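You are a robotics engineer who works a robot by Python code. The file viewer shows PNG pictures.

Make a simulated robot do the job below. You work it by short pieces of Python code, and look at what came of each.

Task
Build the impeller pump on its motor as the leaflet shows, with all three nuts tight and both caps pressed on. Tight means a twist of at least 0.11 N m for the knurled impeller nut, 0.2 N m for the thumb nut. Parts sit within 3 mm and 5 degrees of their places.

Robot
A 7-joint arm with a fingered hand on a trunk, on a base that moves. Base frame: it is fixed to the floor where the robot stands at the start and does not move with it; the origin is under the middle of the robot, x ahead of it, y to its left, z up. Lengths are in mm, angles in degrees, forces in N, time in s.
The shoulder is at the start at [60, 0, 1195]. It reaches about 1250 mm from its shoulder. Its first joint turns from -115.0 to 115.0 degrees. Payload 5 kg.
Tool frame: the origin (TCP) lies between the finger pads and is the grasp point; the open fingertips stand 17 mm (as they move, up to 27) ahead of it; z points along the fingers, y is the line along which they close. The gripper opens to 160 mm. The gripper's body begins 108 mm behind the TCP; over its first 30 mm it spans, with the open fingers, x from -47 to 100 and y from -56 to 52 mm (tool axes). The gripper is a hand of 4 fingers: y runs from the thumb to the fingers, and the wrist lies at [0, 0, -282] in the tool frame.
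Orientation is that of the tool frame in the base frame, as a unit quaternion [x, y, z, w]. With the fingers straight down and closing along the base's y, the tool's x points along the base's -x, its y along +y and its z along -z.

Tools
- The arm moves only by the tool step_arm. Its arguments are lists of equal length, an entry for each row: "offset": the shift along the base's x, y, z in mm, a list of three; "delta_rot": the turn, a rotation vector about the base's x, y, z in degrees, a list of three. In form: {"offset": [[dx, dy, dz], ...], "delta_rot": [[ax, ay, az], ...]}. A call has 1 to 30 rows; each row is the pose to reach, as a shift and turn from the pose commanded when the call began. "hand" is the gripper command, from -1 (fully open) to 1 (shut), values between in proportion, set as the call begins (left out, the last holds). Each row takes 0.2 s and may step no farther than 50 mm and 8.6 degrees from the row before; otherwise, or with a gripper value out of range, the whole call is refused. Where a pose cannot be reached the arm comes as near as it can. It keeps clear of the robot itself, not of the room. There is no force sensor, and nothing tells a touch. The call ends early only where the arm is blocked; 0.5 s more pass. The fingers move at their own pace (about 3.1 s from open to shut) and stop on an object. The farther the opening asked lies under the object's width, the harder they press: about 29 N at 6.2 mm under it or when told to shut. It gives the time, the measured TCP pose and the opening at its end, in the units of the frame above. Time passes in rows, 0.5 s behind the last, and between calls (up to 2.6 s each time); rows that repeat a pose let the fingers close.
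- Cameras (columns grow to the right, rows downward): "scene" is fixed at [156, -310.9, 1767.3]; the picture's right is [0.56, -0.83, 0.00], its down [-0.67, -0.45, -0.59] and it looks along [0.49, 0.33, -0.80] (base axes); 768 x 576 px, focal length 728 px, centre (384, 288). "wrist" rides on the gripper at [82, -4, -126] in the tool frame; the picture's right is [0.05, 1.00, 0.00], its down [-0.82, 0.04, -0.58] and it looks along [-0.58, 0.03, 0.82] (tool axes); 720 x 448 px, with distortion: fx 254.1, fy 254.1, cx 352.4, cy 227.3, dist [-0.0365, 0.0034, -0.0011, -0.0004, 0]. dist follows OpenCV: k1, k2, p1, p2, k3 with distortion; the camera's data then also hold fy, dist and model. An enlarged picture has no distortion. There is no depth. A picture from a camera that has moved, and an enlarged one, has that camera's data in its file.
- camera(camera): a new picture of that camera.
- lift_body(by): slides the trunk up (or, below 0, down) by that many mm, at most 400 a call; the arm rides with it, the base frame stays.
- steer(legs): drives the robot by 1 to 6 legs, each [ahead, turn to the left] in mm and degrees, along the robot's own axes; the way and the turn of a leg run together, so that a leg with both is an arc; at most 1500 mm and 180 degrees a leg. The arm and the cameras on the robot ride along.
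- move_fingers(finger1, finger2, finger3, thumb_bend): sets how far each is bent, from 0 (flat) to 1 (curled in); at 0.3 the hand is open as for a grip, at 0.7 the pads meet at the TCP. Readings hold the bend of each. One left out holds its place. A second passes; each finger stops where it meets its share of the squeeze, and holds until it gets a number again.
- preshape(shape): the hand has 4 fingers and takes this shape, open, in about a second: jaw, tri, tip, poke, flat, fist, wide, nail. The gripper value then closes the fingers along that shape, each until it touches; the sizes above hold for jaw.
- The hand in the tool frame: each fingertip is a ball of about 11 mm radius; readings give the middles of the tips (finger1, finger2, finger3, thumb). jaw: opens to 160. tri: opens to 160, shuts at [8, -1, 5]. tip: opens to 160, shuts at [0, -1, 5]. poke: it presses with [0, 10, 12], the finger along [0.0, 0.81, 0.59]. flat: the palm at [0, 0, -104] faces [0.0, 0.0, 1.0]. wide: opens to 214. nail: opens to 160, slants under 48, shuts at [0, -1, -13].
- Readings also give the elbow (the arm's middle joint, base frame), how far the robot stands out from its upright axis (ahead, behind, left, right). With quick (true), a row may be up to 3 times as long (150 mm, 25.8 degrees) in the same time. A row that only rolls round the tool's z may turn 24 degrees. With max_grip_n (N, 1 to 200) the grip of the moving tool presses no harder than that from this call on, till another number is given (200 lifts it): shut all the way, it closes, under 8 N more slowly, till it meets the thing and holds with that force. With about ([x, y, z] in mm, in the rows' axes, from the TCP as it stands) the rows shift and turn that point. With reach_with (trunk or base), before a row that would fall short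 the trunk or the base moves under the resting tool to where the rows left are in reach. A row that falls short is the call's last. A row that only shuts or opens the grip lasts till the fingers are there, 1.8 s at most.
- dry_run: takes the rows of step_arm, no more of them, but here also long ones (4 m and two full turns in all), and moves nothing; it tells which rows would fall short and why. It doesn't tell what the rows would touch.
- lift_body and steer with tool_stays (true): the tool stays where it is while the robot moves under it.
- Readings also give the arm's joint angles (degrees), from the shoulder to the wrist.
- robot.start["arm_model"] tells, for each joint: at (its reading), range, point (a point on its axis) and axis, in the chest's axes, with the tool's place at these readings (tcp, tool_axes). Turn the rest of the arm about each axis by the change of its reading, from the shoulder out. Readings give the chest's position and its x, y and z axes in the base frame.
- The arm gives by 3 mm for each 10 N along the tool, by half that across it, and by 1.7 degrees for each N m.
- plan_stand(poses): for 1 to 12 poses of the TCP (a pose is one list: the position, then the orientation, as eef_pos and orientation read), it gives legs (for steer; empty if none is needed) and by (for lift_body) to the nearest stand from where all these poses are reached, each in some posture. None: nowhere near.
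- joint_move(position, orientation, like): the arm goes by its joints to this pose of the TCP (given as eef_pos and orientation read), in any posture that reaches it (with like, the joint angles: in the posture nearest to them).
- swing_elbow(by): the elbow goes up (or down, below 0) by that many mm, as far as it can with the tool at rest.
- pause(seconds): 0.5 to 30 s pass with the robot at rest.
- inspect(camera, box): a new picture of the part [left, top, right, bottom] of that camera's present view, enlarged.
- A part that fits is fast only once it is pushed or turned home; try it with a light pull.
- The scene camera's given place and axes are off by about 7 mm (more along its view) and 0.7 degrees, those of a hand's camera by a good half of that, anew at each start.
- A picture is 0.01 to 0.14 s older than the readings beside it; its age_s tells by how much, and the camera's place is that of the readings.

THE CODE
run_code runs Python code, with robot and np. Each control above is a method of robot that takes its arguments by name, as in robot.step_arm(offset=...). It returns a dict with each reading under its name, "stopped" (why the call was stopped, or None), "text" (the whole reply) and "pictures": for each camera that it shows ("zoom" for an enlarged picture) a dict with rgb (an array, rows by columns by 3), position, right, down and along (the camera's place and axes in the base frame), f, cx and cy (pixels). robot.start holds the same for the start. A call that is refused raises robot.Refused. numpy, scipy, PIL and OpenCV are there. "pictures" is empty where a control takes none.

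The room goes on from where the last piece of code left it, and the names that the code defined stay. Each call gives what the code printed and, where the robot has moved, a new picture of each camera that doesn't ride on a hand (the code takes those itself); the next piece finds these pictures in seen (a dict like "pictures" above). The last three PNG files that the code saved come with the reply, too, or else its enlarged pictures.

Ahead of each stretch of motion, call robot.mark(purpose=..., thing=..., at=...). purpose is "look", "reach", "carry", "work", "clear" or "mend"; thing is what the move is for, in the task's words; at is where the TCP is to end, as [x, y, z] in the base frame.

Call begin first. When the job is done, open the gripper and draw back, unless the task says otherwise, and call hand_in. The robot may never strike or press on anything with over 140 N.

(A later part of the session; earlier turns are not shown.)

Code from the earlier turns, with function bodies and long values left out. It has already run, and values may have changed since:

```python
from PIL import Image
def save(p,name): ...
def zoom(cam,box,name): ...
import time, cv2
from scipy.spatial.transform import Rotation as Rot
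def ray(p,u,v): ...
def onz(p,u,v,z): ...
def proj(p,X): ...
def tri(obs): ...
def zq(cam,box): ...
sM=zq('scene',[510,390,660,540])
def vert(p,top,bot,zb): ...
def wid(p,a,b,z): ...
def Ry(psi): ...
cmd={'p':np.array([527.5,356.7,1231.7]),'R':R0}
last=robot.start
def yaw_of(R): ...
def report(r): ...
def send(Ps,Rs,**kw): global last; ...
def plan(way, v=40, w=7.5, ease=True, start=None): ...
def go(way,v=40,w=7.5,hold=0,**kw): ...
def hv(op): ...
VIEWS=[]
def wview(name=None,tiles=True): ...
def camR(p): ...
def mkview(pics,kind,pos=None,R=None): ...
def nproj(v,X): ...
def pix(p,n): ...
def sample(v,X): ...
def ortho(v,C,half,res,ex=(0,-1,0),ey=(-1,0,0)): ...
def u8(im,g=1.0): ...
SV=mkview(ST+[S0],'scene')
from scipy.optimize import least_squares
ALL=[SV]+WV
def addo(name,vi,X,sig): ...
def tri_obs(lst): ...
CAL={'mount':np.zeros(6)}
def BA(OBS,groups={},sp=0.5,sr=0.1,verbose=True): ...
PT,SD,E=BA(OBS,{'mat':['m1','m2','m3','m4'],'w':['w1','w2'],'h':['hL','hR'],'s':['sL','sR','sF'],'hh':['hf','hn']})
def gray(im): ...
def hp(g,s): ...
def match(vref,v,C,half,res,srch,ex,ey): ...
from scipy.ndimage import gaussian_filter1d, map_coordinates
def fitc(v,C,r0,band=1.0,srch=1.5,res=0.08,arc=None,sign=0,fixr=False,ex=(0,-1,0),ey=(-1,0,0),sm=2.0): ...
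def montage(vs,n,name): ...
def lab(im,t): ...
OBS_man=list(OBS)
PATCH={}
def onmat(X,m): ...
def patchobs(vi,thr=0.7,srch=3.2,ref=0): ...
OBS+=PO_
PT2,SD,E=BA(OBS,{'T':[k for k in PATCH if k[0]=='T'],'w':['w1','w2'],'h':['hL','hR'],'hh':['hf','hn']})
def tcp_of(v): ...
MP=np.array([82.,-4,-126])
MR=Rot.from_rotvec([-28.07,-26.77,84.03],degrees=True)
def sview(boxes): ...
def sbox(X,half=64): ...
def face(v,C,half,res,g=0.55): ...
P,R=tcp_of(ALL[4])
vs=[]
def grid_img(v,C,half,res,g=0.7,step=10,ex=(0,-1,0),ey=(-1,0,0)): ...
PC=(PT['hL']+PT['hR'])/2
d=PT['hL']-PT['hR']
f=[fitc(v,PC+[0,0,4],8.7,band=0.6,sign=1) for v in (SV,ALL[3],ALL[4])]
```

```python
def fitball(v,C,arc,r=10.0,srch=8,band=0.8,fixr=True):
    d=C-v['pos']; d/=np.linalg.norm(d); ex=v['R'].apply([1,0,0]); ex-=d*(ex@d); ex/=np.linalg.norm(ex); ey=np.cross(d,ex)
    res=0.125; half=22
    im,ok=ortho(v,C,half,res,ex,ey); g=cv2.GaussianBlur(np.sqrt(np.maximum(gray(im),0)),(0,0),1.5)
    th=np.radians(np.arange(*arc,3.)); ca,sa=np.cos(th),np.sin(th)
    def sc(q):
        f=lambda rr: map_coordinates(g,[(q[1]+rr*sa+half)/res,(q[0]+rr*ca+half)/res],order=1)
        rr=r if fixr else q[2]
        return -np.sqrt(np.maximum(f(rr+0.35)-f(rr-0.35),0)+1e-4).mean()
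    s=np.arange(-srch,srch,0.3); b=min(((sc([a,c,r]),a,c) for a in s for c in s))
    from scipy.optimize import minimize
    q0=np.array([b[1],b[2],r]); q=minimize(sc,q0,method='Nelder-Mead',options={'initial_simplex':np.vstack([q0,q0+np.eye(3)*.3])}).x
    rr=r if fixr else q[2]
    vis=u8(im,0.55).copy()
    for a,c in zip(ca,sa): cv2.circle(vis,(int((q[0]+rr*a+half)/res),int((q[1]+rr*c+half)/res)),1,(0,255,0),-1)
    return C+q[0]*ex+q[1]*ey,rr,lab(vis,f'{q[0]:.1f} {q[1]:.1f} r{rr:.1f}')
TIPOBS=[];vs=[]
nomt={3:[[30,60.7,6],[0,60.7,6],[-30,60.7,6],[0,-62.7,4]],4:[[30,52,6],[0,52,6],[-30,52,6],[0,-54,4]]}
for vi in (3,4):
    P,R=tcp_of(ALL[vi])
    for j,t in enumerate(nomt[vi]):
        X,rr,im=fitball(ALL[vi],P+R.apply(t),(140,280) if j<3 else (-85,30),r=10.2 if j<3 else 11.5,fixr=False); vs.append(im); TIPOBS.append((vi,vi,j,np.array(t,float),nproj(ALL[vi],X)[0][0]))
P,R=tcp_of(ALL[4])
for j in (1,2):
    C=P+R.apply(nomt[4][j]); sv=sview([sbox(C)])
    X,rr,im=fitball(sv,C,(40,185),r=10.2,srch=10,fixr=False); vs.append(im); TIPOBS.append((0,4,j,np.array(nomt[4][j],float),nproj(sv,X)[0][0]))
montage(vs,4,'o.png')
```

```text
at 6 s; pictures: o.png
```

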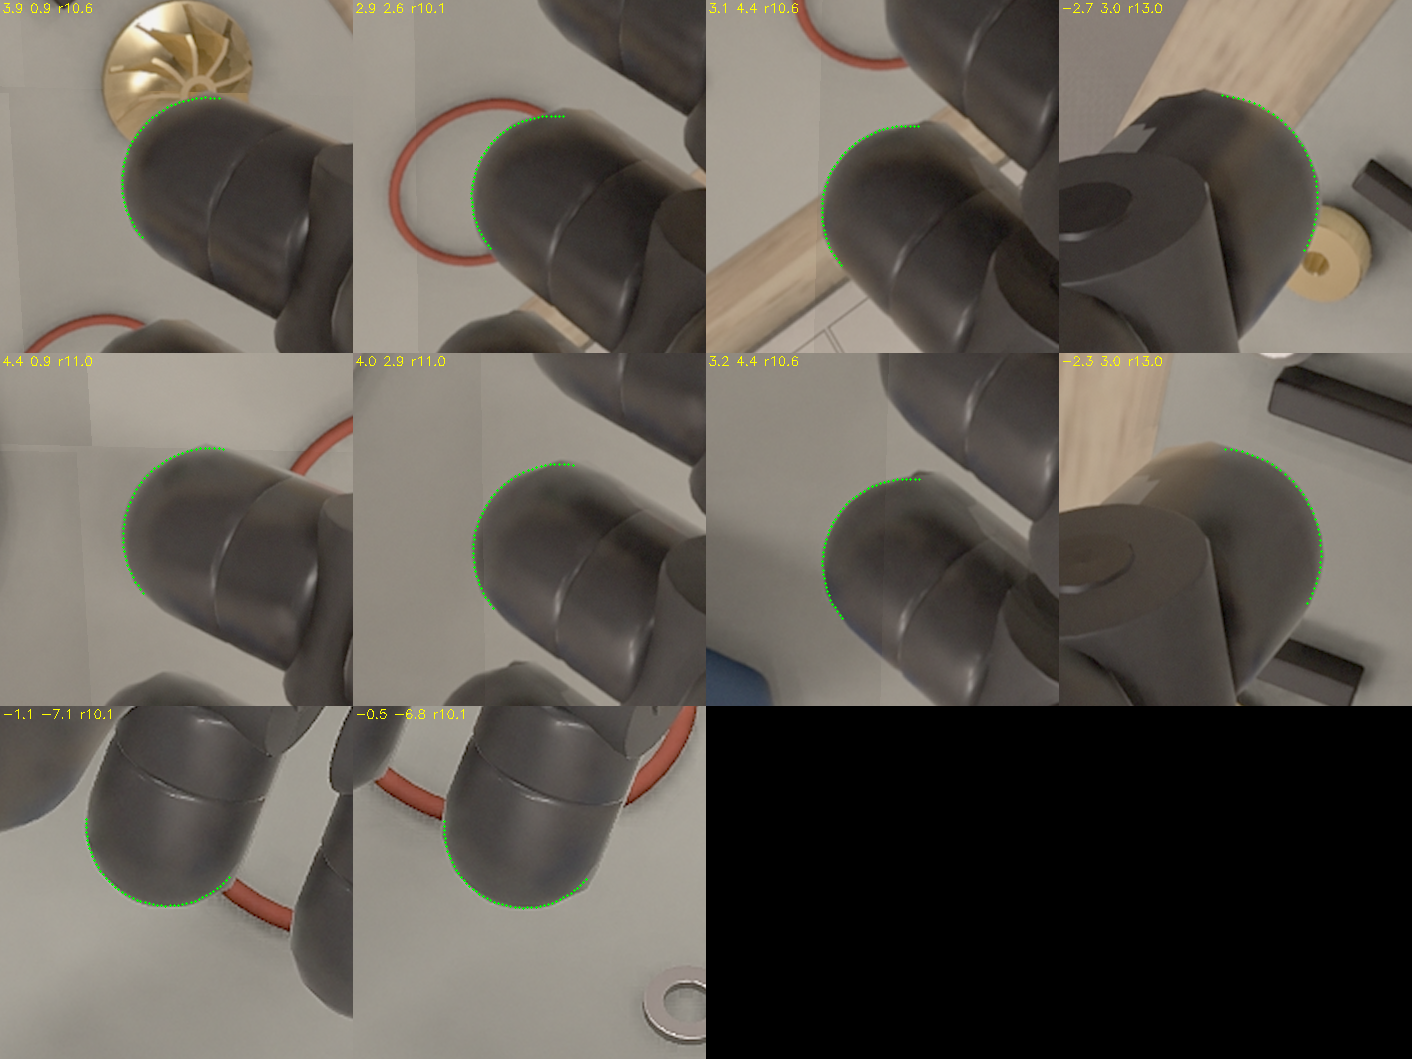

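```python
def BA(OBS,groups={},sp=0.4,sr=0.08,verbose=True,tips=()):
    names=sorted({o[0] for o in OBS}); by={n:[] for n in names}
    for o in OBS: by[o[0]].append((o[1],o[2]))
    names=[n for n in names if len(by[n])>1]; idx={n:i for i,n in enumerate(names)}
    O=[o for o in OBS if o[0] in idx]
    X0=np.array([tri_obs(by[n]) for n in names]); nv=len(ALL)
    pi=np.array([idx[o[0]] for o in O]); vi=np.array([o[1] for o in O]); nn=np.array([o[2] for o in O]); sg=np.array([o[3] for o in O])
    G=[[idx[n] for n in g if n in idx] for g in groups.values()]; G=[g for g in G if len(g)>1]
    P0=np.array([v['pos0'] for v in ALL]); R0s=Rot.concatenate([v['R0'] for v in ALL]); isw=np.array([v['kind']=='wrist' for v in ALL])[:,None]
    def poses(x):
        m=x[:6]; d=x[6:6+6*nv].reshape(-1,6); D=Rot.from_rotvec(d[:,3:],degrees=True)*R0s
        return P0+isw*R0s.apply(m[:3])+d[:,:3], D*Rot.from_rotvec(isw*m[3:],degrees=True), D
    nc=6+6*nv
    pri=np.array([3,3,6]+[0.4]*3+sum([[7,7,7,.6,.6,.6] if v['kind']=='scene' else [sp]*3+[sr]*3 for v in ALL],[]))
    def f(x):
        P,Rr,D=poses(x); M=Rr.as_matrix(); X=x[nc:].reshape(-1,3)
        Y=np.einsum('nji,nj->ni',M[vi],X[pi]-P[vi]); e=(Y[:,:2]/Y[:,2:]-nn)/sg[:,None]/(1+(nn**2).sum(1,keepdims=True))**.5
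        e2=(e**2).sum(1,keepdims=True)+1e-12; e=e*np.sqrt(4*np.log1p(e2/4)/e2)
        gz=[(X[g,2]-X[g,2].mean())/0.2 for g in G]
        te=[]
        if len(tips):
            TM=(D*MR.inv()).as_matrix(); TP=P0+x[6:nc].reshape(-1,6)[:,:3]-TM@MP
            for cv_,hv_,j,t,n in tips:
                Y=M[cv_].T@(TP[hv_]+TM[hv_]@t-P[cv_]); te.append((Y[:2]/Y[2]-n)*Y[2]/(0.8 if j<3 else 1.2))
        return np.concatenate([e.ravel(),x[:nc]/pri]+gz+te)
    xc=np.zeros(nc); xc[:6]=CAL['mount']
    for i,v in enumerate(ALL): xc[6+6*i:12+6*i]=v.get('d',np.zeros(6))
    x=np.concatenate([xc,X0.ravel()])
    s=least_squares(f,x,method='trf',max_nfev=40,x_scale='jac')
    x=s.x; P,Rr,D=poses(x); CAL['mount']=x[:6]
    for i,v in enumerate(ALL): v['pos']=P[i]; v['R']=Rr[i]; v['d']=x[6+6*i:12+6*i]
    X=x[nc:].reshape(-1,3); e=s.fun[:2*len(O)].reshape(-1,2)
    cov=np.linalg.inv(s.jac.T@s.jac); sd=np.sqrt(np.diag(cov))
    if verbose:
        print('rms',np.sqrt((e**2).mean()),'mount',x[:6],'sd',sd[:6])
        for i,v in enumerate(ALL): print(i,v['kind'],v['d'],'n',(vi==i).sum(),'rms',np.sqrt((e[vi==i]**2).mean()).round(2) if (vi==i).any() else None)
        if len(tips): print('tips',s.fun[-2*len(tips):])
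    return {n:X[i] for n,i in idx.items()},{n:sd[nc+3*i:nc+3*i+3] for n,i in idx.items()},[(o[0],o[1],ee) for o,ee in zip(O,e)]
GR={'T':[k for k in PATCH if k[0]=='T'],'w':['w1','w2'],'h':['hL','hR'],'hh':['hf','hn']}
OBS+=[o for o in OBS_man if o[0] in ('m1','m2','m3','m4','sL','sR','sF','t2','l1','l2')]
PT,SD,E=BA(OBS,GR,tips=TIPOBS)
for k in PT:
    if k[0] not in 'TL': print(k,PT[k],SD[k])
print(np.mean([PT[k][2] for k in PT if k[0]=='T']),np.linalg.norm(PT['hL']-PT['hR']))
for k in PATCH:
    if k in PT: PATCH[k]=(PT[k],)+PATCH[k][1:]
PC=(PT['hL']+PT['hR'])/2; d=PT['hL']-PT['hR']; print(PC,np.degrees(np.arctan2(d[1],d[0])))
```

```text
rms 0.5555913068661927 mount [ 2.86 -0.96 11.05  0.51  0.43  0.28] sd [0.34 0.32 0.53 0.05 0.07 0.09]
0 scene [-6.03 -4.32 -2.66  0.45 -0.14 -0.33] n 116 rms 0.49
1 wrist [ 0.1  -0.16 -0.25  0.06 -0.01  0.  ] n 46 rms 0.52
2 wrist [-0.32  0.18  0.28  0.01  0.03  0.02] n 85 rms 0.59
3 wrist [ 0.18  0.59 -0.1  -0.08 -0.03 -0.01] n 62 rms 0.67
4 wrist [ 0.06 -0.6   0.07  0.1   0.01 -0.01] n 38 rms 0.48
tips [ 0.23  0.42  1.11  0.34  0.4  -0.34 -0.03  0.23 -1.    0.34 -0.75  0.   -0.18 -0.33 -0.06  0.16  0.1   0.57 -0.31  0.12]
hL [700.55  45.58 865.26] [0.44 0.4  0.75]
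hR [697.87 -46.26 865.22] [0.48 0.46 0.75]
hf [ 735.95 -132.57  891.05] [0.59 0.57 0.72]
hn [ 644.78 -121.31  891.07] [0.54 0.52 0.72]
inl [ 690.34 -126.99  910.56] [0.56 0.54 0.71]
l1 [878.37  -3.19 856.18] [1.2  0.8  1.39]
l2 [ 745.4  -400.17  854.36] [1.22 1.16 1.14]
m1 [682.14 178.93 854.2 ] [0.83 0.59 1.5 ]
m2 [893.15  92.09 854.38] [1.6 0.8 1.6]
m3 [ 740.71 -266.81  856.16] [1.05 1.   1.18]
m4 [ 531.62 -179.07  854.36] [0.84 0.87 1.25]
outl [ 700.8  -172.56  902.58] [0.62 0.6  0.71]
sF [ 661.61 -281.64  858.63] [0.94 2.67 1.88]
sL [ 584.29 -252.77  860.07] [0.88 0.95 1.03]
sR [ 546.62 -358.66  860.7 ] [0.99 1.05 0.95]
seal [833.86  54.04 868.86] [0.64 0.55 0.83]
t2 [ 719.34 -234.83  871.06] [0.86 1.04 1.03]
w1 [730.09 135.53 858.94] [0.5  0.41 0.79]
w2 [773.13 -49.23 858.8 ] [0.57 0.53 0.79]
851.1094743247779 91.88453265606775
[699.21  -0.34 865.24] 88.32412098184788
at 6 s; pictures: none, as the robot has not moved
```

```python
def wcal(pics):
    v=mkview(pics,'wrist'); v['pos0']=v['pos'].copy(); v['R0']=v['R']; m=CAL['mount']
    v['pos']=v['pos0']+v['R0'].apply(m[:3]); v['R']=v['R0']*Rot.from_rotvec(m[3:],degrees=True)
    v['P'],v['T']=tcp_of(v); return v
def wv(targets=(),name='w.png',tiles=False,size=120):
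    p=robot.camera(camera='wrist')['pictures']['wrist']; v=wcal([p]); pics=[p]
    for X in targets:
        u,w_=pix(p,nproj(v,X)[0]); u=float(np.clip(u[0],size/2,720-size/2)); w_=float(np.clip(w_[0],size*.3125,448-size*.3125))
        pics.append(zq('wrist',[u-size/2,w_-size*.3125,u+size/2,w_+size*.3125]))
    if tiles:
        for x0 in (0,180,360,480):
            for y0 in (0,149,298): pics.append(zq('wrist',[x0,y0,x0+240,y0+150]))
    v=wcal(pics); v['cmd']=(cmd['p'].copy(),cmd['R']); v['read']={k:x for k,x in last.items() if k!='pictures'}
    if name: save(p,name)
    print('tcp by cam',v['P'],'err',v['P']-cmd['p'],'rerr',(v['T']*cmd['R'].inv()).as_rotvec(degrees=True))
    return v
def tool(v,X): return v['T'].inv().apply(np.array(X)-v['P'])
r=go([([700.5,0.3,905],Ry(-91.7)),([700.5,0.3,879],None)],v=18,hand=hv(69))
v=wv([PT['hL'],PT['hR'],PC])
for k in ('hL','hR'):
    f=fitc(v,PT[k],3.5,band=.3,sign=1); print(k,f['X']-PT[k],f['r'],tool(v,f['X']))
p=zoom('scene',sbox(PC),'z1.png')
```

```text
t 7.4 stop None pos [701.2, 0.6, 878.5] err [ 0.7  0.3 -0.5] rerr [ 0.    0.   -0.08] open 67.9 q [-2.7, 42.4, -3.5, 106.9, 4.6, 30.9, -1.9]
   tips [[29.3, 45.0, 5.4], [0.1, 45.4, 5.6], [-29.4, 46.0, 5.6], [0.2, -46.1, 4.3]]
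tcp by cam [699.15  -0.21 878.55] err [-1.35 -0.51 -0.45] rerr [ 0.03  0.04 -0.17]
hL [-0.3   0.38  0.  ] 3.5357235126062614 [46.18 -0.39 13.31]
hR [-0.35  0.77  0.  ] 3.5571730057879174 [-45.32  -0.14  13.3 ]
at 7 s; pictures: scene, w.png, z1.png
```

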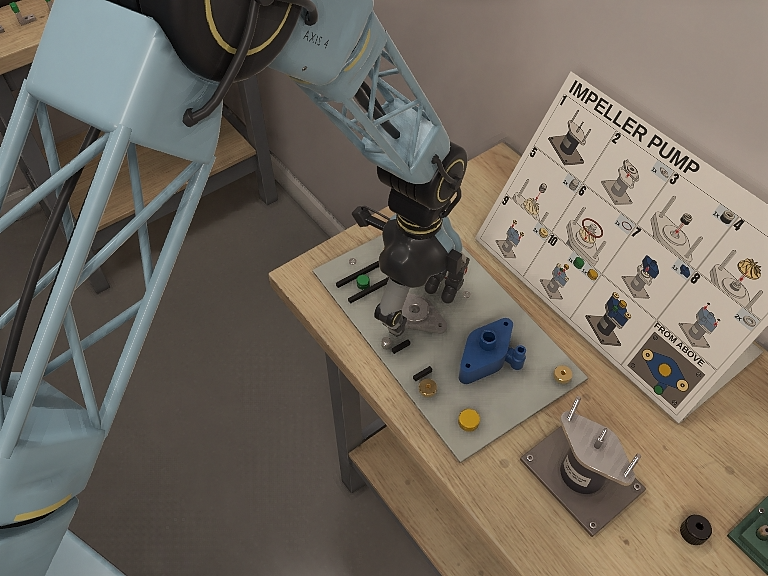

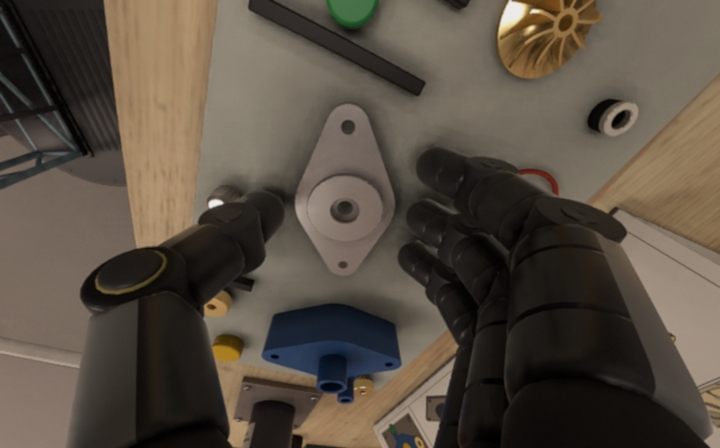

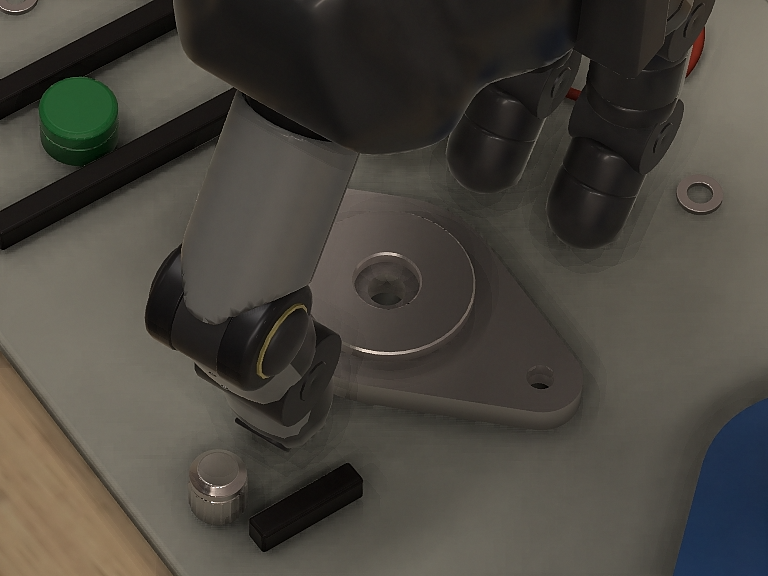

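```python
r=go([([700.4,0.6,874.0],Ry(-91.6))])
v=wv([PT['hL'],PT['hR']],name=None)
r=go([(cmd['p'],None)],hand=1,max_grip_n=20,hold=1)
v=wv([PT['hL'],PT['hR'],PC])
for k in ('hL','hR'):
    f=fitc(v,PT[k],3.5,band=.3,srch=3,sign=1); print(k,f['X']-PT[k],f['r'],tool(v,f['X']))
p=zoom('scene',sbox(PC),'z1.png')
```

```text
t 7.8 stop None pos [701.1, 1.2, 874.4] err [0.7 0.6 0.4] rerr [-0.08 -0.08 -0.18] open 67.7 q [-2.7, 42.8, -3.5, 106.9, 4.6, 30.4, -2.0]
   tips [[29.3, 45.0, 5.4], [0.1, 45.4, 5.6], [-29.4, 46.0, 5.6], [0.2, -46.1, 4.3]]
tcp by cam [699.83  -0.27 874.39] err [-0.57 -0.87  0.39] rerr [ 0.01 -0.09 -0.27]
t 9.4 stop None pos [701.2, 1.2, 874.4] err [0.8 0.6 0.4] rerr [-0.   -0.16 -0.18] open 46.8 q [-2.7, 42.8, -3.4, 106.9, 4.6, 30.3, -2.0]
   tips [[30.0, 26.3, 7.3], [0.1, 37.6, 5.7], [-30.0, 25.7, 5.9], [-0.5, -41.4, 3.4]]
tcp by cam [699.88  -0.26 874.39] err [-0.52 -0.86  0.39] rerr [ 0.01 -0.21 -0.27]
hL [0.23 0.22 0.  ] 3.528063613831919 [46.07 -0.63  9.14]
hR [0.25 0.8  0.  ] 3.550351058393824 [-45.24  -0.32   9.15]
at 9 s; pictures: scene, w.png, z1.png
```

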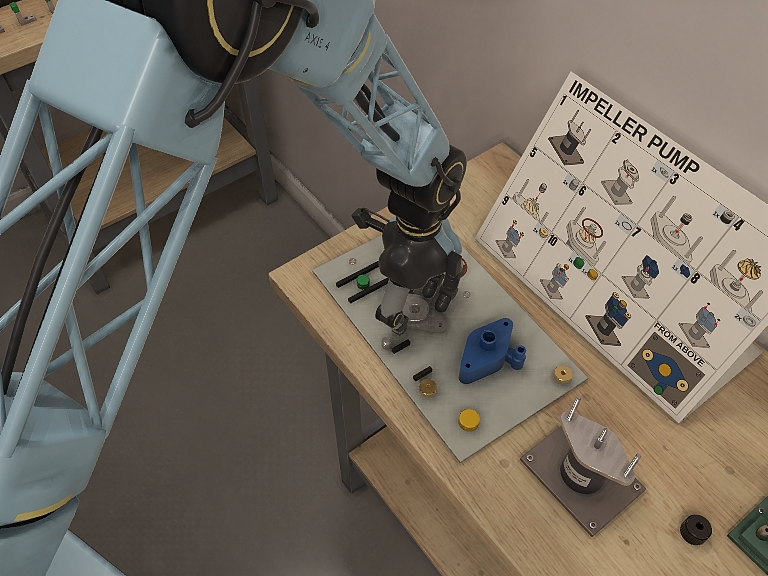

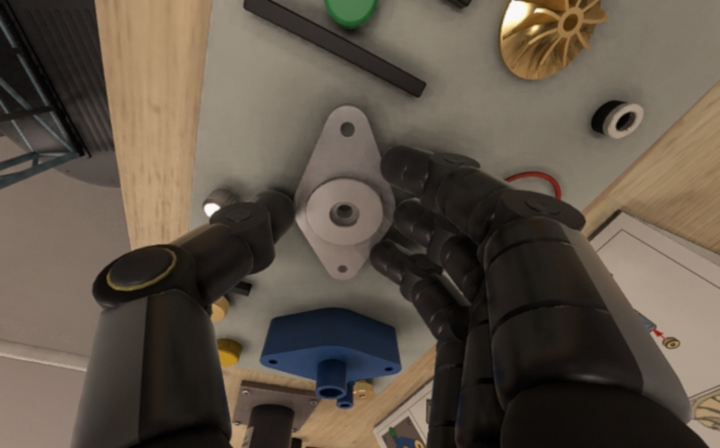

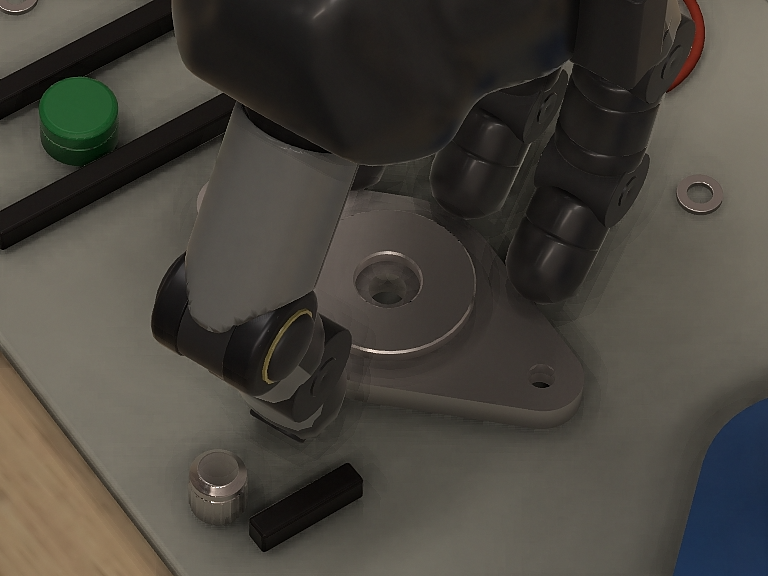

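```python
robot.mark(purpose='carry',thing='back plate',at=[604,-322,960])
r=go([(cmd['p']+[0,0,30],None)],v=8)
def both(v,X,r0,**kw):
    sv=sview([sbox(X)]); a=fitc(v,X,r0,**kw); b=fitc(sv,X,r0,**kw)
    A=np.zeros((3,3));B=np.zeros(3);Ms=[]
    for vv,f in ((v,a),(sv,b)):
        d=f['X']-vv['pos']; d/=np.linalg.norm(d); M=np.eye(3)-np.outer(d,d); A+=M;B+=M@vv['pos'];Ms.append((M,vv['pos']))
    Y=np.linalg.solve(A,B); return Y,np.linalg.norm(Ms[0][0]@(Y-Ms[0][1]))*2,a,b
v=wv([PT['hL']+[0,0,30],PT['hR']+[0,0,30],PC+[0,0,30]])
for k,t in (('hL',[46.07,-.63,9.14]),('hR',[-45.24,-.32,9.14])):
    f=fitc(v,v['P']+v['T'].apply(t),3.5,band=.3,srch=3,sign=1); print(k,f['r'],tool(v,f['X']))
p=zoom('scene',sbox(PC+[0,0,30]),'z1.png')
# motor from the stored scene tiles
def sonz(p,u,v_,z):
    d=SV['R'].apply([(u-p['cx'])/p['f'],(v_-p['cy'])/p['f'],1]); return SV['pos']+d*(z-SV['pos'][2])/d[2]
sc=[sonz(sM,*u,860.5) for u in [(173,260),(414,518),(584,370)]]; MC=(sc[0]+sc[2])/2; print(sc,MC)
def zat(p,uv,C):
    d=SV['R'].apply([(uv[0]-p['cx'])/p['f'],(uv[1]-p['cy'])/p['f'],1]); o=SV['pos']; t=((C[:2]-o[:2])@d[:2])/(d[:2]@d[:2]); return o+t*d
for nm,uv in [('shaft base',(432,211)),('shoulder',(445,188)),('shaft top',(464,152))]: print(nm,zat(sM,uv,MC))
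zf=zat(sM,(432,211),MC)[2]
for top,bot in (((360,31),(324,110)),((590,252),(541,325))):
    B=sonz(sM,*bot,zf); print(B,zat(sM,top,B))
```

```text
t 11.1 stop None pos [699.6, 0.6, 904.0] err [-0.8  0.   0. ] rerr [ 0.    0.   -0.34] open 16.4 q [-2.9, 40.1, -3.7, 107.1, 4.4, 33.0, -1.7]
   tips [[29.9, 10.9, 5.6], [0.6, 20.8, 7.2], [-29.9, 9.9, 7.2], [-0.1, -26.1, 4.2]]
tcp by cam [700.07  -0.11 903.52] err [-0.33 -0.71 -0.48] rerr [-0.01  0.01 -0.23]
hL 3.3305311872377352 [49.16 -0.66  9.14]
hR 3.298497166144359 [-42.55   3.09   9.14]
[array([ 584.67, -252.55,  860.5 ]), array([ 547.62, -358.05,  860.5 ]), array([ 625.22, -385.09,  860.5 ])] [ 604.95 -318.82  860.5 ]
shaft base [ 604.94 -318.99  942.79]
shoulder [ 604.94 -319.15  959.74]
shaft top [ 604.94 -319.06  984.85]
[ 618.41 -275.6   942.79] [ 618.44 -276.02  996.56]
[ 588.3  -362.26  942.79] [ 588.29 -362.43  997.11]
at 12 s; pictures: scene, w.png, z1.png
```

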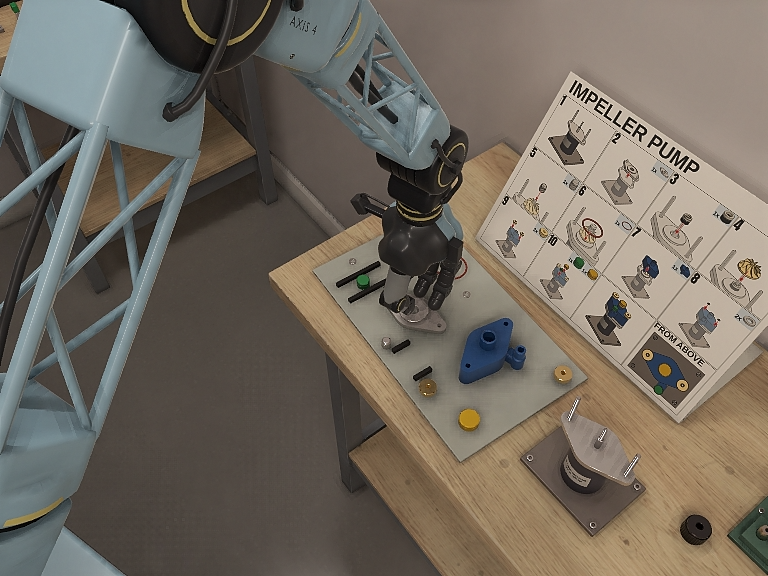

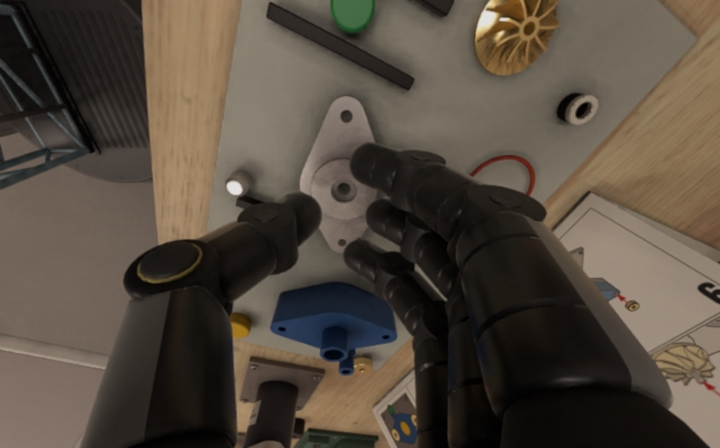

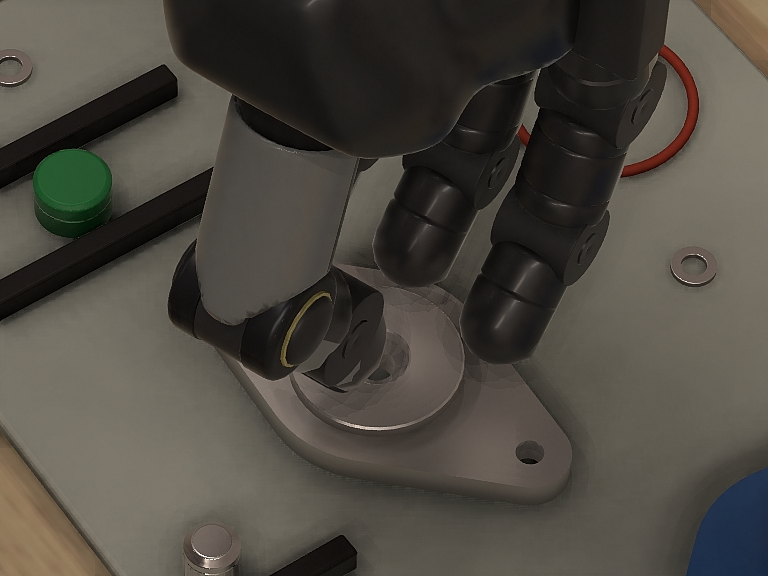

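```python
ims=[]
for C in ([740.7,-266.8,856],[531.6,-179,856],[682,179,856]):
    ims.append(grid_img(SV,np.array(C),20,0.1,step=5))
im1=np.hstack(ims)
ims=[grid_img(ALL[i],np.array(C),20,0.1,step=5) for i,C in ((3,[740.7,-266.8,856]),(1,[531.6,-179,856]),(3,[682,179,856]))]
Image.fromarray(np.vstack([im1,np.hstack(ims)])).save('o.png')
v5=wv([PC,PT['hL'],PT['hR']],tiles=True,name=None)
for k in ('hL','hR'):
    f=fitc(v5,PT[k],3.5,band=.3,srch=3,sign=1); print(k,f['X']-PT[k],f['r'])
print(last['text'])
```

```text
tcp by cam [700.07  -0.1  903.51] err [-0.33 -0.7  -0.49] rerr [-0.01  0.   -0.23]
hL [-0.59  0.54  0.  ] 3.5346146118127084
hR [-0.64  0.71  0.  ] 3.5081216576198333
t: 11.1
eef_pos: [699.6, 0.6, 904.0]
orientation: [0.719, 0.695, 0.0, 0.0]
opening: 16.4
shape: jaw
bend: [0.7, 0.65, 0.7, 0.63]
fingertips: [[29.9, 10.9, 5.6], [0.6, 20.8, 7.2], [-29.9, 9.9, 7.2], [-0.1, -26.1, 4.2]]
joint angles: [-2.9, 40.1, -3.7, 107.1, 4.4, 33.0, -1.7]
elbow: [414.4, 15.4, 1547.5]
joints allow a turn about the tool's z of: [220.0, -220.0]
trunk travel left (down, up): [-550.0, 440.0]
robot x, y, heading: [0.8, -2.1, 0.0]
stands out: [772.0, 310.0, 350.0, 350.0]
chest position: [-0.0, -0.6, 1195.8]
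chest axes: [[1.0, 0.0, -0.0002], [0.0, 1.0, -0.0001], [0.0002, 0.0001, 1.0]]
at 12 s; pictures: o.png
```

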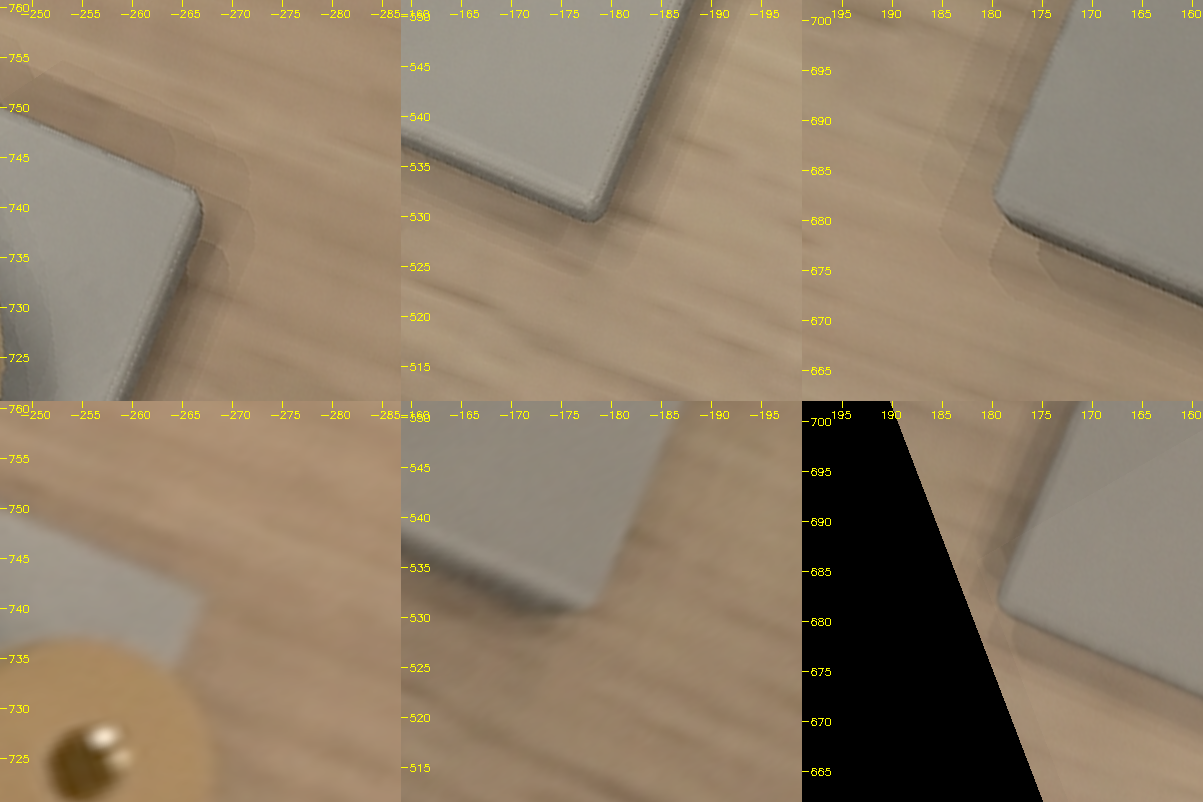

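```python
robot.mark(purpose='mend',thing='back plate',at=[699.5,0.3,880])
last=robot.preshape(shape='nail'); report(last)
r=go([(cmd['p'],None)],hand=hv(48))
v=wv([v['P']+v['T'].apply(t) for t in ([0,30,0],[0,-30,0])])
print(r['text'])
p=zoom('scene',sbox(v['P']),'z1.png')
p=zoom('wrist',[220,130,480,292],'z2.png')
```

```text
t 12.5 stop None pos [699.7, 0.6, 904.1] err [-0.7  0.   0.1] rerr [ 0.    0.   -0.34] open 159.9 q [-2.9, 40.1, -3.7, 107.1, 4.4, 32.9, -1.7]
   tips [[30.0, 122.2, -12.1], [-0.1, 88.4, 7.9], [-29.7, 118.4, -9.4], [-0.5, -87.2, 7.3]]
t 15.2 stop None pos [699.7, 0.6, 904.0] err [-0.7  0.   0. ] rerr [ 0.    0.   -0.34] open 49.0 q [-2.9, 40.1, -3.7, 107.1, 4.4, 33.0, -1.7]
   tips [[30.1, 125.3, -15.2], [-0.1, 33.4, -12.8], [-30.2, 119.8, -10.1], [-0.3, -37.4, -11.9]]
tcp by cam [700.08  -0.1  903.51] err [-0.32 -0.7  -0.49] rerr [-0.01  0.   -0.22]
t: 15.2
eef_pos: [699.7, 0.6, 904.0]
orientation: [0.719, 0.695, 0.0, 0.0]
opening: 49.0
shape: nail
bend: [0.02, 0.62, 0.05, 0.45]
fingertips: [[30.1, 125.3, -15.2], [-0.1, 33.4, -12.8], [-30.2, 119.8, -10.1], [-0.3, -37.4, -11.9]]
joint angles: [-2.9, 40.1, -3.7, 107.1, 4.4, 33.0, -1.7]
elbow: [414.4, 15.4, 1547.5]
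joints allow a turn about the tool's z of: [220.0, -220.0]
trunk travel left (down, up): [-550.0, 440.0]
robot x, y, heading: [0.8, -2.1, 0.0]
stands out: [841.0, 310.0, 350.0, 350.0]
chest position: [-0.1, -0.6, 1195.8]
chest axes: [[1.0, 0.0, -0.0001], [0.0, 1.0, -0.0001], [0.0001, 0.0001, 1.0]]
at 15 s; pictures: scene, w.png, z1.png, z2.png
```

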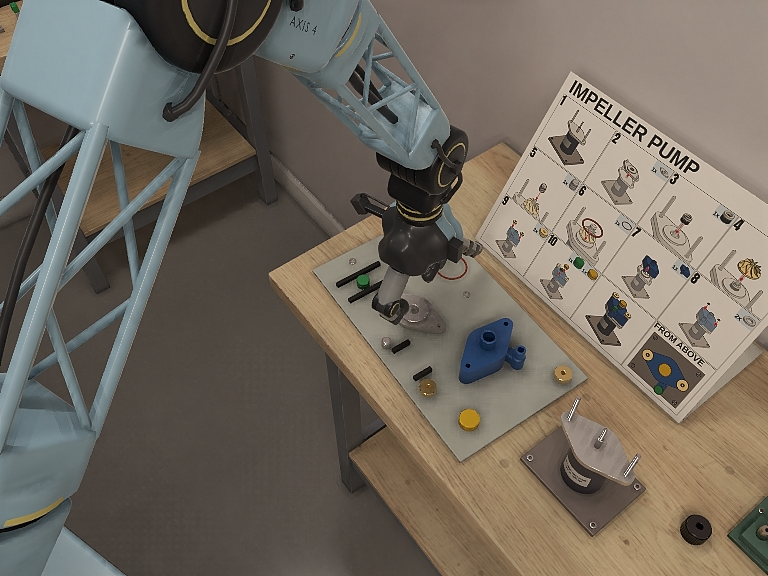

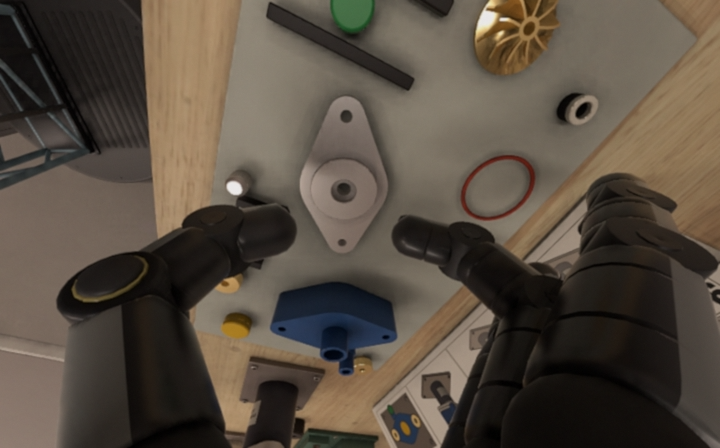

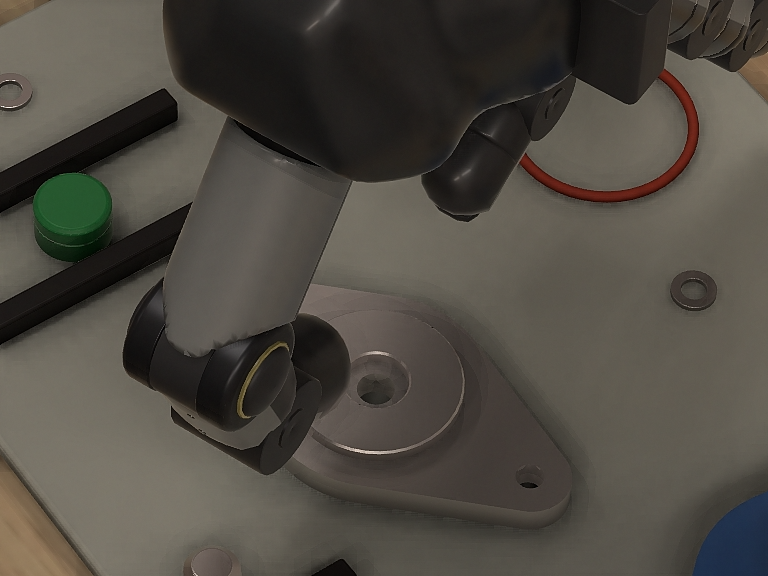

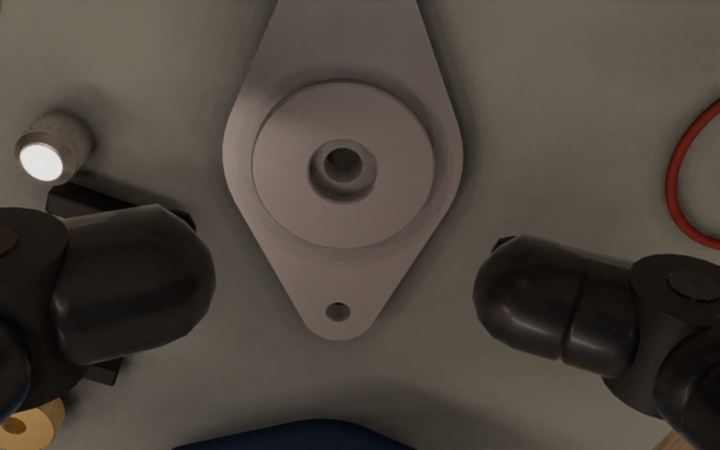

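```python
vN=v
Cf=v['P']+v['T'].apply([0,34.5,-13]); Ct=v['P']+v['T'].apply([0,-36.8,-12.3])
svN=sview([sbox(Cf),sbox(Ct)])
def yzplot(vv,v,C,x,half=22,res=0.08,g=0.45):
    # picture resampled onto the tool's plane x=const; right = +y tool, down = +z tool
    t=tool(v,C); t[0]=x; t=np.round(t); t[0]=x; C=v['P']+v['T'].apply(t)
    im=u8(ortho(vv,C,half,res,v['T'].apply([0,1,0]),v['T'].apply([0,0,1]))[0],g).copy()
    for a in range(-20,21,5):
        k=int((a+half)/res); cv2.putText(im,f'{t[1]+a:.0f}',(k-8,12),0,0.35,(255,255,0),1); cv2.putText(im,f'{t[2]+a:.0f}',(2,k+4),0,0.35,(255,255,0),1)
    return im
vs=[]
FA={}
for nm,C in (('f',Cf),('t',Ct)):
    for vn,vv in (('w',v),('s',svN)):
        im,ex,ey=face(vv,C,22,0.08,0.42); FA[nm+vn]=(C,ex,ey,vv); vs.append(im)
montage(vs,2,'o.png')
```

```text
at 15 s; pictures: o.png
```

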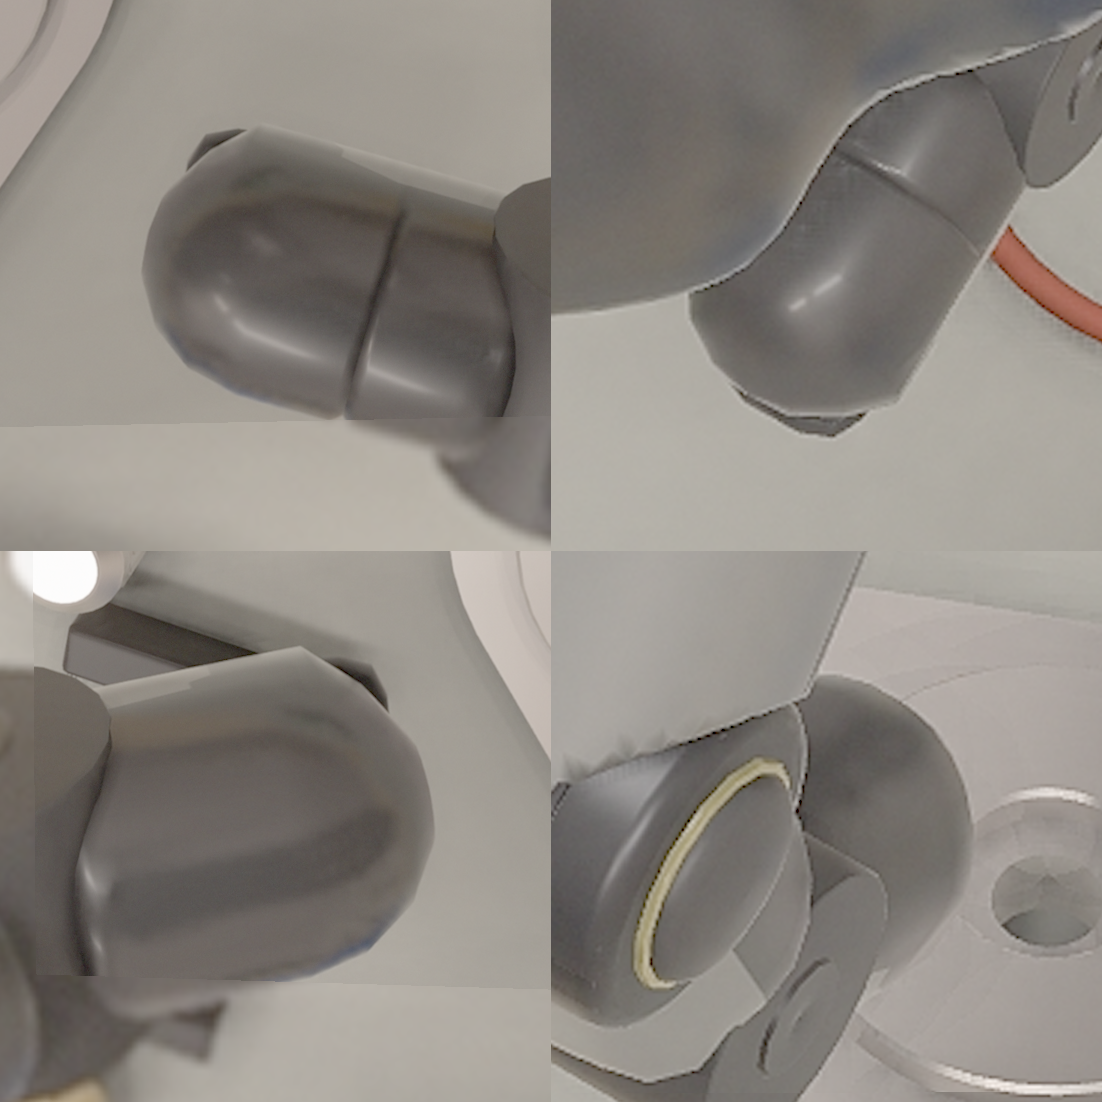

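```python
def fray(key,u,w_,half=22,res=0.08,v=None):
    C,ex,ey,vv=FA[key]; X=C+(u*res-half)*ex+(w_*res-half)*ey; v=v or vN
    o=tool(v,vv['pos']); d=tool(v,X)-o; return o,d/np.linalg.norm(d)
o1,d1=fray('fw',188,167); o2,d2=fray('fs',240,428)
t=np.linalg.solve(np.c_[d1[1:],-d2[1:]],(o2-o1)[1:]); print(o1+t[0]*d1,o2+t[1]*d2)
z=(o1+t[0]*d1)[2]
for key,uv in (('fw',(203,135)),('fw',(243,129)),('fs',(281,436)),('fs',(312,418)),('fs',(184,392)),('tw',(373,114)),('tw',(388,150)),('tw',(340,108))):
    o,d=fray(key,*uv); print(key,uv,o+d*(z-o[2])/d[2],o+d*(z+1.5-o[2])/d[2])
for C,arc,r0 in ((Cf,(120,260),10.1),(Ct,(-60,70),12.3)):
    X,rr,im=fitball(vN,C,arc,r=r0,srch=3,fixr=False); print(tool(vN,X),rr)
X2,rr,im=fitball(svN,Cf,(70,180),r=10.1,srch=3,fixr=True); print(tool(vN,X2),rr)
```

```text
[ 0.54 29.49  1.33] [-0.65 29.49  1.33]
fw (203, 135) [ 3.84 30.25  1.33] [ 2.91 30.65  2.83]
fw (243, 129) [ 4.68 33.59  1.33] [ 3.76 34.03  2.83]
fs (281, 436) [-3.8  30.71  1.33] [-3.23 31.7   2.83]
fs (312, 418) [-4.85 33.68  1.33] [-4.28 34.68  2.83]
fs (184, 392) [ 5.07 29.93  1.33] [ 5.65 30.93  2.83]
tw (373, 114) [  6.95 -30.82   1.33] [  6.06 -31.2    2.83]
tw (388, 150) [  3.47 -29.86   1.33] [  2.54 -30.23   2.83]
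tw (340, 108) [  7.49 -33.57   1.33] [  6.61 -33.99   2.83]
[  0.17  33.33 -12.47] 9.383618599626548
[ -0.01 -35.98 -12.02] 11.713452229500732
[ -1.09  32.95 -11.52] 10.1
at 15 s; pictures: none, as the robot has not moved
```

```python
PT['hL']=PT['hL']+[-0.6,0.6,0]; PT['hR']=PT['hR']+[-0.6,0.6,0]; PC=(PT['hL']+PT['hR'])/2
r=go([([699.3,1.0,880],None),([699.3,1.0,868.5],None)],v=12,hand=hv(42))
v=wv([PC,PT['hL'],PT['hR']])
for k in ('hL','hR'):
    f=fitc(v,PT[k],3.5,band=.3,srch=2,sign=1); print(k,f['X']-PT[k],f['r'],tool(v,f['X']))
p=zoom('scene',sbox(PC),'z1.png')
p=zoom('wrist',[240,150,450,282],'z2.png')
```

```text
t 16.5 stop None pos [698.9, 0.7, 869.4] err [-0.4 -0.3  0.9] rerr [ 0.    0.   -0.34] open 40.7 q [-2.7, 43.2, -3.3, 107.0, 4.6, 30.0, -1.9]
   tips [[30.1, 122.2, -12.7], [0.4, 30.6, -11.7], [-30.4, 125.1, -15.1], [-0.4, -33.8, -14.2]]
tcp by cam [698.77   0.86 869.47] err [-0.53 -0.14  0.97] rerr [ 0.02  0.07 -0.27]
hL [-0.11  0.5   0.  ] 3.54505703392589 [45.83 -0.42  4.22]
hR [-0.27  0.64  0.  ] 3.5651869489359607 [-45.92  -0.27   4.23]
at 17 s; pictures: scene, w.png, z1.png, z2.png
```

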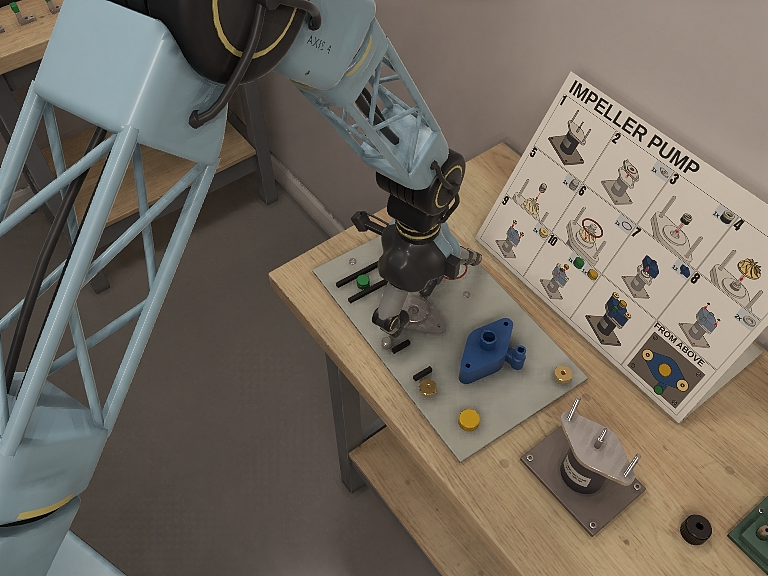

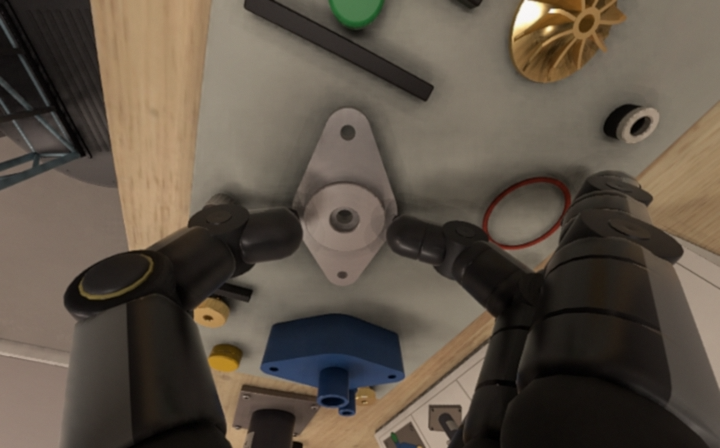

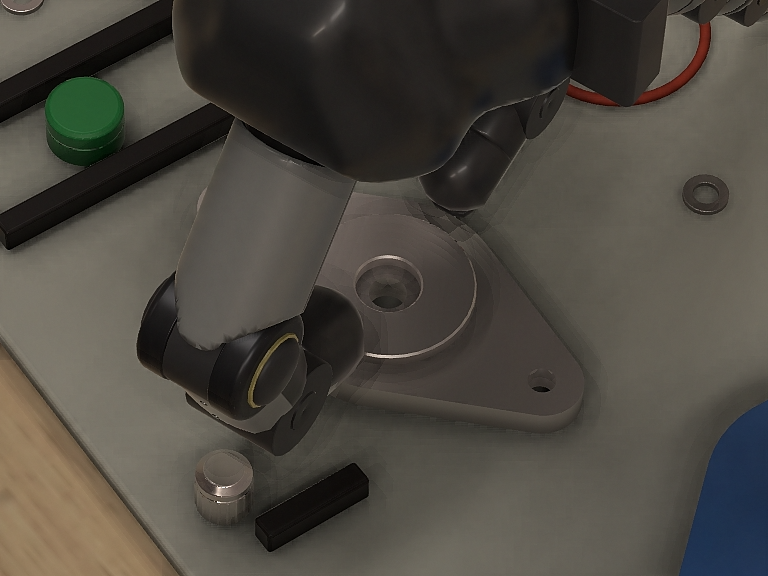

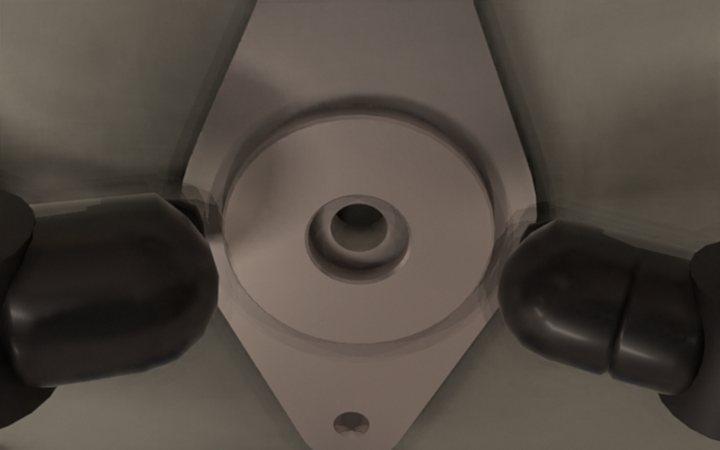

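```python
for C,arc,r0 in (([0,30.5,-12.5],(120,260),9.5),([0,-33,-12],(-60,70),11.7)):
    X,rr,im=fitball(v,v['P']+v['T'].apply(C),arc,r=r0,srch=3,fixr=True); print(tool(v,X),rr)
Ck=v['P']+v['T'].apply([0,-60,-15])
v2=wv([Ck],name=None); sv=sview([sbox(Ck)]); vs=[]
for vn,vv in (('w',v2),('s',sv)):
    im,ex,ey=face(vv,Ck,36,0.1,0.42); FA['k'+vn]=(Ck,ex,ey,vv); vs.append(im)
montage(vs,2,'o.png')
f=[fitc(ALL[i],np.array([628.5,3,872.5]),5.1,band=.4,srch=3) for i in (0,4)]
KN=tri_obs([(i,nproj(ALL[i],x['X'])[0][0]) for i,x in zip((0,4),f)]); print('knurl top',KN,[x['r'] for x in f], tool(v,KN))
print(fitc(sv,KN,f[0]['r'],band=.3)['X'])
```

```text
[  0.28  30.71 -12.36] 9.5
[ -1.28 -32.88 -12.9 ] 11.7
tcp by cam [698.77   0.86 869.47] err [-0.53 -0.14  0.97] rerr [ 0.02  0.07 -0.27]
knurl top [627.54   3.28 871.98] [np.float64(5.01286505051492), np.float64(4.980093149541549)] [  0.09 -71.27  -2.43]
[627.37   3.24 871.98]
at 17 s; pictures: o.png
```

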